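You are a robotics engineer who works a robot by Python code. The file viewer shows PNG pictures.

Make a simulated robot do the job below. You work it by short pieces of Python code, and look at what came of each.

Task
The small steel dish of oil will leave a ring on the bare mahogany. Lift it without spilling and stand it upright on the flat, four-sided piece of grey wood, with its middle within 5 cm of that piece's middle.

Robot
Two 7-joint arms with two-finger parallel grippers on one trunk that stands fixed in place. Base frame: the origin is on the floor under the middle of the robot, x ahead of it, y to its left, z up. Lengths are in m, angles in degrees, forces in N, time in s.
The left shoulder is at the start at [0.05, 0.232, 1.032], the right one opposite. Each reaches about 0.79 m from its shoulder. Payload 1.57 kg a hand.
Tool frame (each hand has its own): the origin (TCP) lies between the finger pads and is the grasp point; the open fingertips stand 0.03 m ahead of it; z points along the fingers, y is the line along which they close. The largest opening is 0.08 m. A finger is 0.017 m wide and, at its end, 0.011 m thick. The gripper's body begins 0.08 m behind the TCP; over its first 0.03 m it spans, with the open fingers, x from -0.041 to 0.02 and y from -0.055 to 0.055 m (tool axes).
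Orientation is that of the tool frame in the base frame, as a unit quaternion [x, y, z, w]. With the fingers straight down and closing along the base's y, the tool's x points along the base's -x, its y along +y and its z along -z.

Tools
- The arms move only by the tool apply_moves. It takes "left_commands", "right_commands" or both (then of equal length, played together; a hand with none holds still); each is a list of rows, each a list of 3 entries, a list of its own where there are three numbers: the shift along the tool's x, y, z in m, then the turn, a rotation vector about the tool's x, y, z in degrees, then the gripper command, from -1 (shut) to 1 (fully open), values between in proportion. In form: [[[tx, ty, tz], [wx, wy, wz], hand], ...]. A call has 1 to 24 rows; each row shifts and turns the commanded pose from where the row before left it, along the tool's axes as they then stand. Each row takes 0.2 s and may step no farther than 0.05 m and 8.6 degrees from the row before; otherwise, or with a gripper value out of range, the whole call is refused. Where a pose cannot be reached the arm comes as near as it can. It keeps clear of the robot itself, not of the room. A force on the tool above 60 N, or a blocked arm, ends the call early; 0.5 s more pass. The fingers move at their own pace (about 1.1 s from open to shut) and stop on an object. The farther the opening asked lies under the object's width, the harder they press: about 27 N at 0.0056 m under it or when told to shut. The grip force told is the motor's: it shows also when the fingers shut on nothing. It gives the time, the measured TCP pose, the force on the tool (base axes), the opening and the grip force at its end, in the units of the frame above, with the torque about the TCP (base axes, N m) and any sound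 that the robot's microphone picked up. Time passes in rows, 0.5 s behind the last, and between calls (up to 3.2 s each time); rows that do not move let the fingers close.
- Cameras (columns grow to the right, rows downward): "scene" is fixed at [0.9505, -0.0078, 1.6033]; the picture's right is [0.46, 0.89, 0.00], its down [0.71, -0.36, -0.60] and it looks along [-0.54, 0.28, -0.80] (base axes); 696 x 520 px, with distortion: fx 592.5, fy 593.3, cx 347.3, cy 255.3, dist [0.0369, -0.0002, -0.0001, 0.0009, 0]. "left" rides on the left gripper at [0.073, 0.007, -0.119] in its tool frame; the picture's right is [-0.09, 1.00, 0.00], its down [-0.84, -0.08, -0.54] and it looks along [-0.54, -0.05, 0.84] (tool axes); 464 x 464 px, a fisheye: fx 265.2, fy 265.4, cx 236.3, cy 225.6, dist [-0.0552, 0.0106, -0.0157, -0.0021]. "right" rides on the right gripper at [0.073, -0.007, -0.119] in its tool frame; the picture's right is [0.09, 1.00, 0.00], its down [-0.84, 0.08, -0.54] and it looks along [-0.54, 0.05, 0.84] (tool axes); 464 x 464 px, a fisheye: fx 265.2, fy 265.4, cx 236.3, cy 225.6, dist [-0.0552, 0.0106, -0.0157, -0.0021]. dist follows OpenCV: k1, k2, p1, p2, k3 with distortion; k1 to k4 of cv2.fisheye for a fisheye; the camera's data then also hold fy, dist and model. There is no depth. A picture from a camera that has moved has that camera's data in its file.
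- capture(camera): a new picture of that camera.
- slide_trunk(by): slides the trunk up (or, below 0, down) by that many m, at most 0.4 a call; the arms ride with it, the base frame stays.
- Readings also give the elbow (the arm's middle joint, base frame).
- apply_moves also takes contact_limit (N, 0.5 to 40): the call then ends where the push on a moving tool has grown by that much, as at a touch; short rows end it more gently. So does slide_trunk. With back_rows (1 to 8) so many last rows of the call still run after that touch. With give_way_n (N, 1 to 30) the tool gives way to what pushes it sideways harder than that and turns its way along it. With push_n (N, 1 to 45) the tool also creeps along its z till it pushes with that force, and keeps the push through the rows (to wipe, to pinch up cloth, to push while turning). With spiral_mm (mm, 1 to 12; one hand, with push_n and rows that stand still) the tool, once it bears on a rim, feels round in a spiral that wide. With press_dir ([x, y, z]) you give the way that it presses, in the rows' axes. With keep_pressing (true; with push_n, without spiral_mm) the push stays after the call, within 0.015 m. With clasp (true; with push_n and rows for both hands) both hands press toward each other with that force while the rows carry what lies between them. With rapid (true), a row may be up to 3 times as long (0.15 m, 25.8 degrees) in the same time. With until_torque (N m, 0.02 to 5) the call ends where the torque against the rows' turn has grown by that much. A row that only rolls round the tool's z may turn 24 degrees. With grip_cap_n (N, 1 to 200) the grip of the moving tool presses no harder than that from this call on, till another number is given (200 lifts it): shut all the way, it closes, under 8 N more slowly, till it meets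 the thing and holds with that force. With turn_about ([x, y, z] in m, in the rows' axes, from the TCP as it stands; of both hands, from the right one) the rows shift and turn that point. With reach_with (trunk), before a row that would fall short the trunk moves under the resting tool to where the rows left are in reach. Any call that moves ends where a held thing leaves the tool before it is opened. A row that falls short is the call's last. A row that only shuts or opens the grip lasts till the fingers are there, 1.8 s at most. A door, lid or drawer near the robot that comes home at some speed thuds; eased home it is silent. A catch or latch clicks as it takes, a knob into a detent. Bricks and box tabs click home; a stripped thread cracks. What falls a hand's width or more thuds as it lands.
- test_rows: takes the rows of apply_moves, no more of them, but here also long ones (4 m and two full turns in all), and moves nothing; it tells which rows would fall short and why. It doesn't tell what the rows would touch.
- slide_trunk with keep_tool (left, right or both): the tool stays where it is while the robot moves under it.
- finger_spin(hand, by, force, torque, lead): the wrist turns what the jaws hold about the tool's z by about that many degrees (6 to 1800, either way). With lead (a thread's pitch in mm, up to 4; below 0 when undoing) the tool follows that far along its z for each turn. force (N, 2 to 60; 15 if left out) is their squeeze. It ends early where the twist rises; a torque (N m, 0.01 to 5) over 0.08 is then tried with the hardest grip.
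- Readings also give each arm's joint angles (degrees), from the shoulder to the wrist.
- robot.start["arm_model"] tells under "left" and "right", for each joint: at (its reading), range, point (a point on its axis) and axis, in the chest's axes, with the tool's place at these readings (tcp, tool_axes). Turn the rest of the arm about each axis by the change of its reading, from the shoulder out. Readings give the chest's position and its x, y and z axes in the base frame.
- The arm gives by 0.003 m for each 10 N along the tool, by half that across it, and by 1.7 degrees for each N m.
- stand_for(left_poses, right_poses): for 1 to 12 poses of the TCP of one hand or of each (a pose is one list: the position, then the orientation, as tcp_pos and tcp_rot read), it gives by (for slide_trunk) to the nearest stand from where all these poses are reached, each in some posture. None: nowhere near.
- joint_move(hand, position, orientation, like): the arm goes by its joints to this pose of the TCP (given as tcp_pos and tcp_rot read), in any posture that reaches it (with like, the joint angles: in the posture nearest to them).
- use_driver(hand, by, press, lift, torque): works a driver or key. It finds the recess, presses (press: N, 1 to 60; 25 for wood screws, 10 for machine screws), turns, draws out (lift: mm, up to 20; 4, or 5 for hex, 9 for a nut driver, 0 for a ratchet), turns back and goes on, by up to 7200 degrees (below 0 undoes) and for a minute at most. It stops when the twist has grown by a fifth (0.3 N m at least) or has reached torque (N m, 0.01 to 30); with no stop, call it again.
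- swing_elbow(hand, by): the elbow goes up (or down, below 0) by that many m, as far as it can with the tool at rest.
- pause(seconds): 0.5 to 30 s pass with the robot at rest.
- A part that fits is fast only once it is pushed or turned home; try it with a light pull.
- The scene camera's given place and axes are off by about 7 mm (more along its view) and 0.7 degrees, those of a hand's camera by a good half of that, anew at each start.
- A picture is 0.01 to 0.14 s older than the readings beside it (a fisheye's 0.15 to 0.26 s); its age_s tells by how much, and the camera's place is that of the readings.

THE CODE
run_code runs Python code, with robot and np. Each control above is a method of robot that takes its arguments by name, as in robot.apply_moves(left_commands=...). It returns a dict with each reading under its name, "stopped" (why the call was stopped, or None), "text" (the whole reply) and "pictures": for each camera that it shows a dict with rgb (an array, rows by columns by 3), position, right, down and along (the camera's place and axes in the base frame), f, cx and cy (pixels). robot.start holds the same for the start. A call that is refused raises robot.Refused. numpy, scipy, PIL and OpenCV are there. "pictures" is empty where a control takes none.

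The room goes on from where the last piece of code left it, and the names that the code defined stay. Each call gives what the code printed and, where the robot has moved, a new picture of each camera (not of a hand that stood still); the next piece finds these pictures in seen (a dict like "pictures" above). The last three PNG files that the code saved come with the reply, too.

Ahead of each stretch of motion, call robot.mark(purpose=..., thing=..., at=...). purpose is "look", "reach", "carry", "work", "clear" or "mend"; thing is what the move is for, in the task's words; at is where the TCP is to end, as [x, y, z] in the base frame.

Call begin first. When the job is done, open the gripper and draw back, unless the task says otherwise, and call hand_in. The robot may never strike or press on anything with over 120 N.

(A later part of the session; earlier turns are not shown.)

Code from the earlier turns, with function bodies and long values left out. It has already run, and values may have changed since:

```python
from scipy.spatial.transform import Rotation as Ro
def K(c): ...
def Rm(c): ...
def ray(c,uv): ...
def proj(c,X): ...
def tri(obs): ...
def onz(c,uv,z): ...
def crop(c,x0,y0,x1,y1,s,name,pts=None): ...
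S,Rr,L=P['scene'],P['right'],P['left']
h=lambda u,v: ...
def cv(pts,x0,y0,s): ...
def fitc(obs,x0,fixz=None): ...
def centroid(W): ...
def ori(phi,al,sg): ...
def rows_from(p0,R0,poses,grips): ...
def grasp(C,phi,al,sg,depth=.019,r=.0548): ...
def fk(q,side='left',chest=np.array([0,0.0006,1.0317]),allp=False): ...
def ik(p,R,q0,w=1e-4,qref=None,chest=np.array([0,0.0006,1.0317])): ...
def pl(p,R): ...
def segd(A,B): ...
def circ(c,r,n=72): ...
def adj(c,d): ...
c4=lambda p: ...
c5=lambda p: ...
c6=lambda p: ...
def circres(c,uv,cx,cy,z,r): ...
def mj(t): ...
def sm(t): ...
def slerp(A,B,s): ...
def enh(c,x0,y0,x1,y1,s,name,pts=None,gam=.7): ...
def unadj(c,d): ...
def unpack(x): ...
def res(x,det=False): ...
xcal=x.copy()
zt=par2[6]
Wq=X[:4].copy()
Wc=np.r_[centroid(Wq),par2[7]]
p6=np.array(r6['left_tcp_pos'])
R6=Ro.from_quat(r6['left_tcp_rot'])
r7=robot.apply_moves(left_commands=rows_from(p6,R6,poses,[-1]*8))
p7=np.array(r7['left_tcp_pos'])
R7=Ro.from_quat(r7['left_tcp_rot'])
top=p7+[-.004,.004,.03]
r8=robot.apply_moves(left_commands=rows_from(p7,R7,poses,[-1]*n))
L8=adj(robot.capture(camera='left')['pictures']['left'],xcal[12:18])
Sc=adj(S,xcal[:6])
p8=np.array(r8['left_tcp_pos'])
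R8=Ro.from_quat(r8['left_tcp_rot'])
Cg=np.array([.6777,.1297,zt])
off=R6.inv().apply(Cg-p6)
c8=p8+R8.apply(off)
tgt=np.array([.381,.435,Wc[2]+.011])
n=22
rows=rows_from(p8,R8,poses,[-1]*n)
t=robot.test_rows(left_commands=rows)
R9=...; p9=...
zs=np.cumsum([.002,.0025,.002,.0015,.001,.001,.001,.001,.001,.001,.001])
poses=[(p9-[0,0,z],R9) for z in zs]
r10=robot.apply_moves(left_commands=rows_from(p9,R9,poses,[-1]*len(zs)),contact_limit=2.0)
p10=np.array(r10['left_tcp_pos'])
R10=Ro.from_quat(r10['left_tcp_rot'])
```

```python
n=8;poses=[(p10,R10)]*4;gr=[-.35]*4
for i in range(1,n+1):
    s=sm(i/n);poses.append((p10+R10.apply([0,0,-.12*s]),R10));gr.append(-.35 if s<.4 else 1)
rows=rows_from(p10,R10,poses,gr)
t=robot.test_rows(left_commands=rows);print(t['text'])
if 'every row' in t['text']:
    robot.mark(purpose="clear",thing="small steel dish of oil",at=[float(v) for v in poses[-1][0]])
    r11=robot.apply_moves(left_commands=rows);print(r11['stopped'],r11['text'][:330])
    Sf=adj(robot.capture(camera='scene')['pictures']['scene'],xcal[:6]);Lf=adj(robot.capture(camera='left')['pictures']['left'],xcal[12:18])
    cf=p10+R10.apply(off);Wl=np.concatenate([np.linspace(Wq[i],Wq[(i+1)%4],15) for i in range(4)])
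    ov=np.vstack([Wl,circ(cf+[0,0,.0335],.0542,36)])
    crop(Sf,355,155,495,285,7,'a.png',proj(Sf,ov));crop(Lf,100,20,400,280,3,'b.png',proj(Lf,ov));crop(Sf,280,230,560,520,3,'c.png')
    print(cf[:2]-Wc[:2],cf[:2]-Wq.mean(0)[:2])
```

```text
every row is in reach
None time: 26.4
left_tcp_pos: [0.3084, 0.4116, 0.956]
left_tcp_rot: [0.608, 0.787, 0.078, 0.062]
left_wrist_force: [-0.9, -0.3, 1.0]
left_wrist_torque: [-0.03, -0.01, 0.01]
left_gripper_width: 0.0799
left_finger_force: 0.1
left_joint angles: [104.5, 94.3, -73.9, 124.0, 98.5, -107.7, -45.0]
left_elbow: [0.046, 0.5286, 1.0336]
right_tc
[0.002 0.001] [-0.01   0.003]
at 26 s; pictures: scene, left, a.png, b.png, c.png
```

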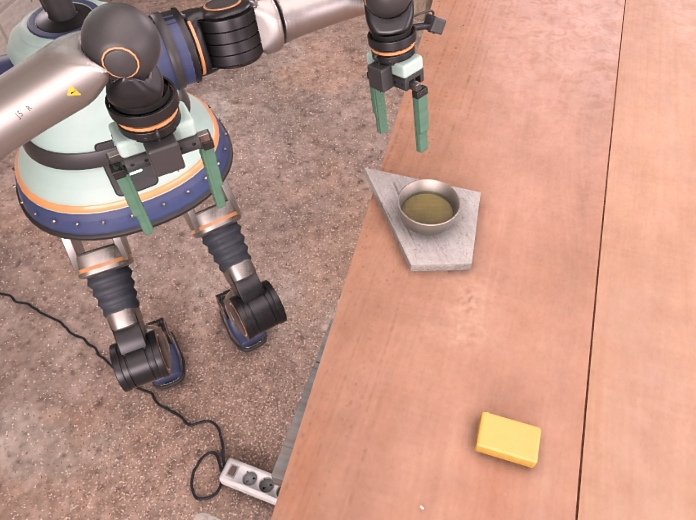

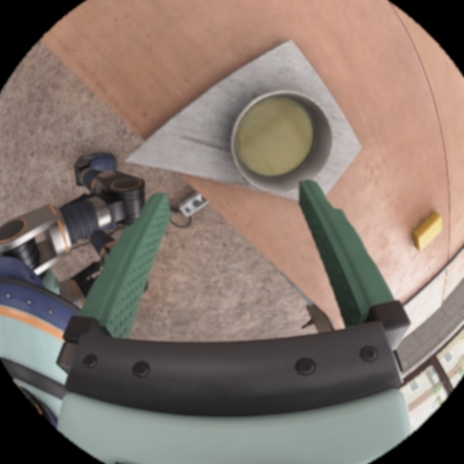

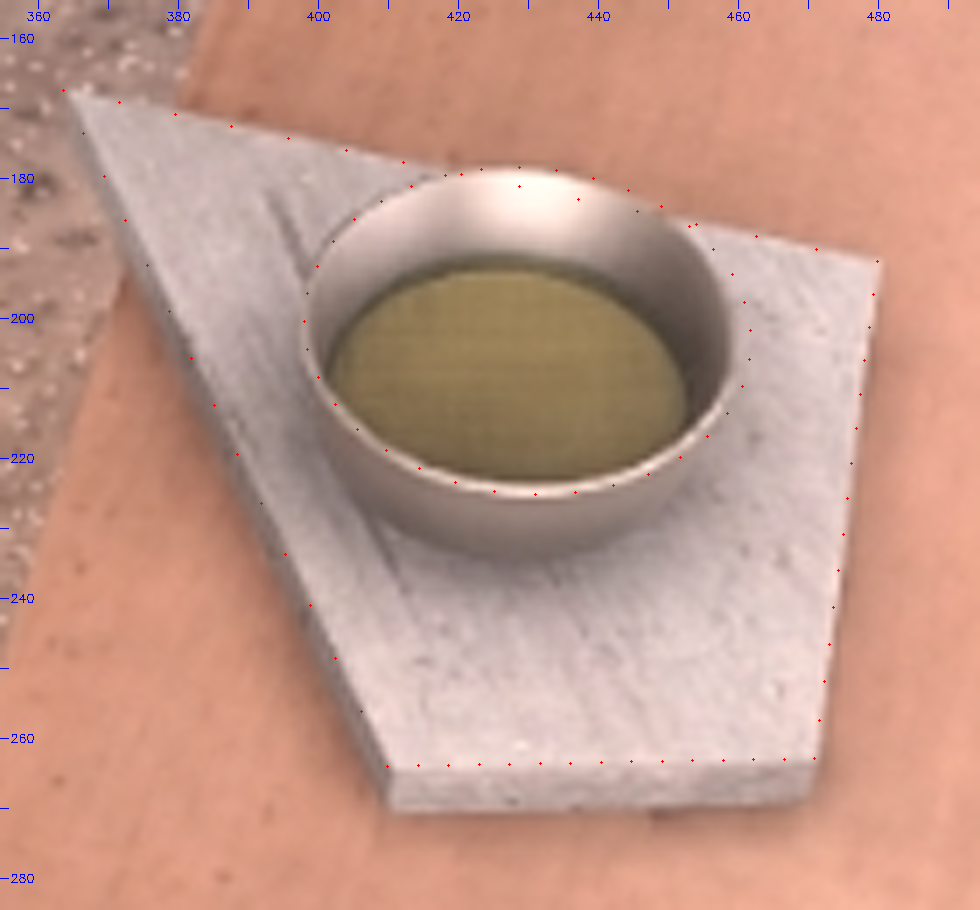

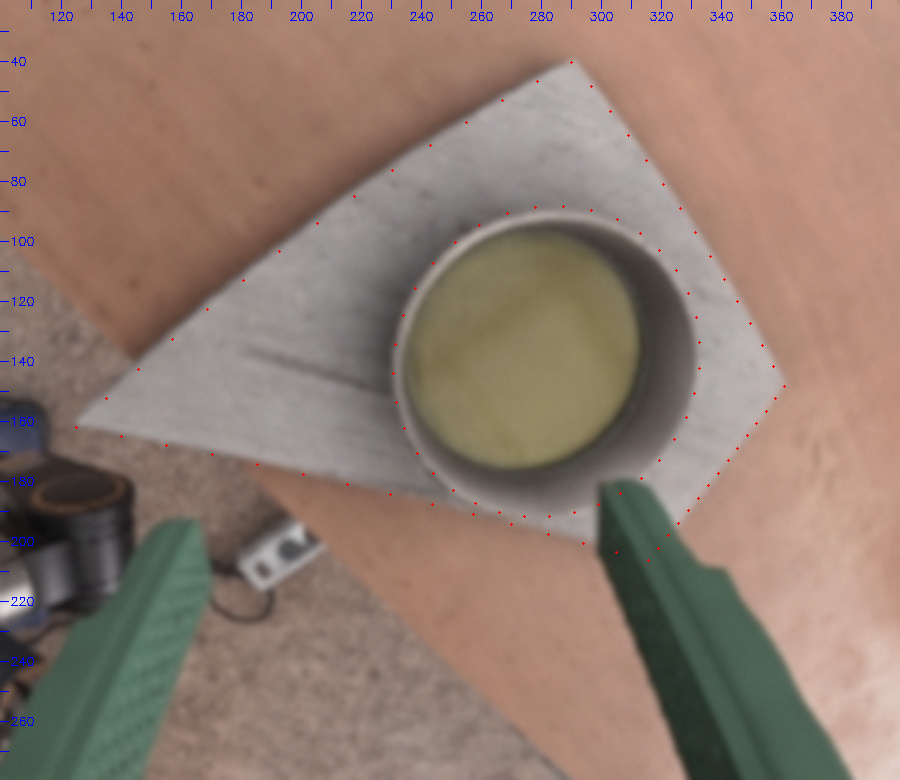

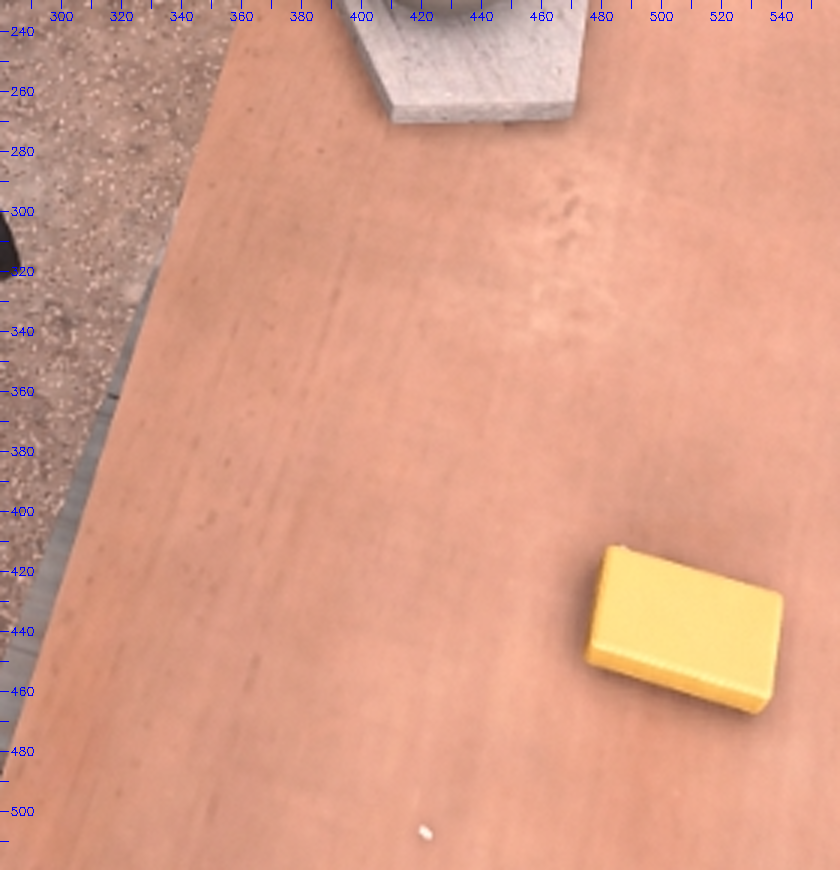

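Request:
hand_in()

```text
Handed in.
```

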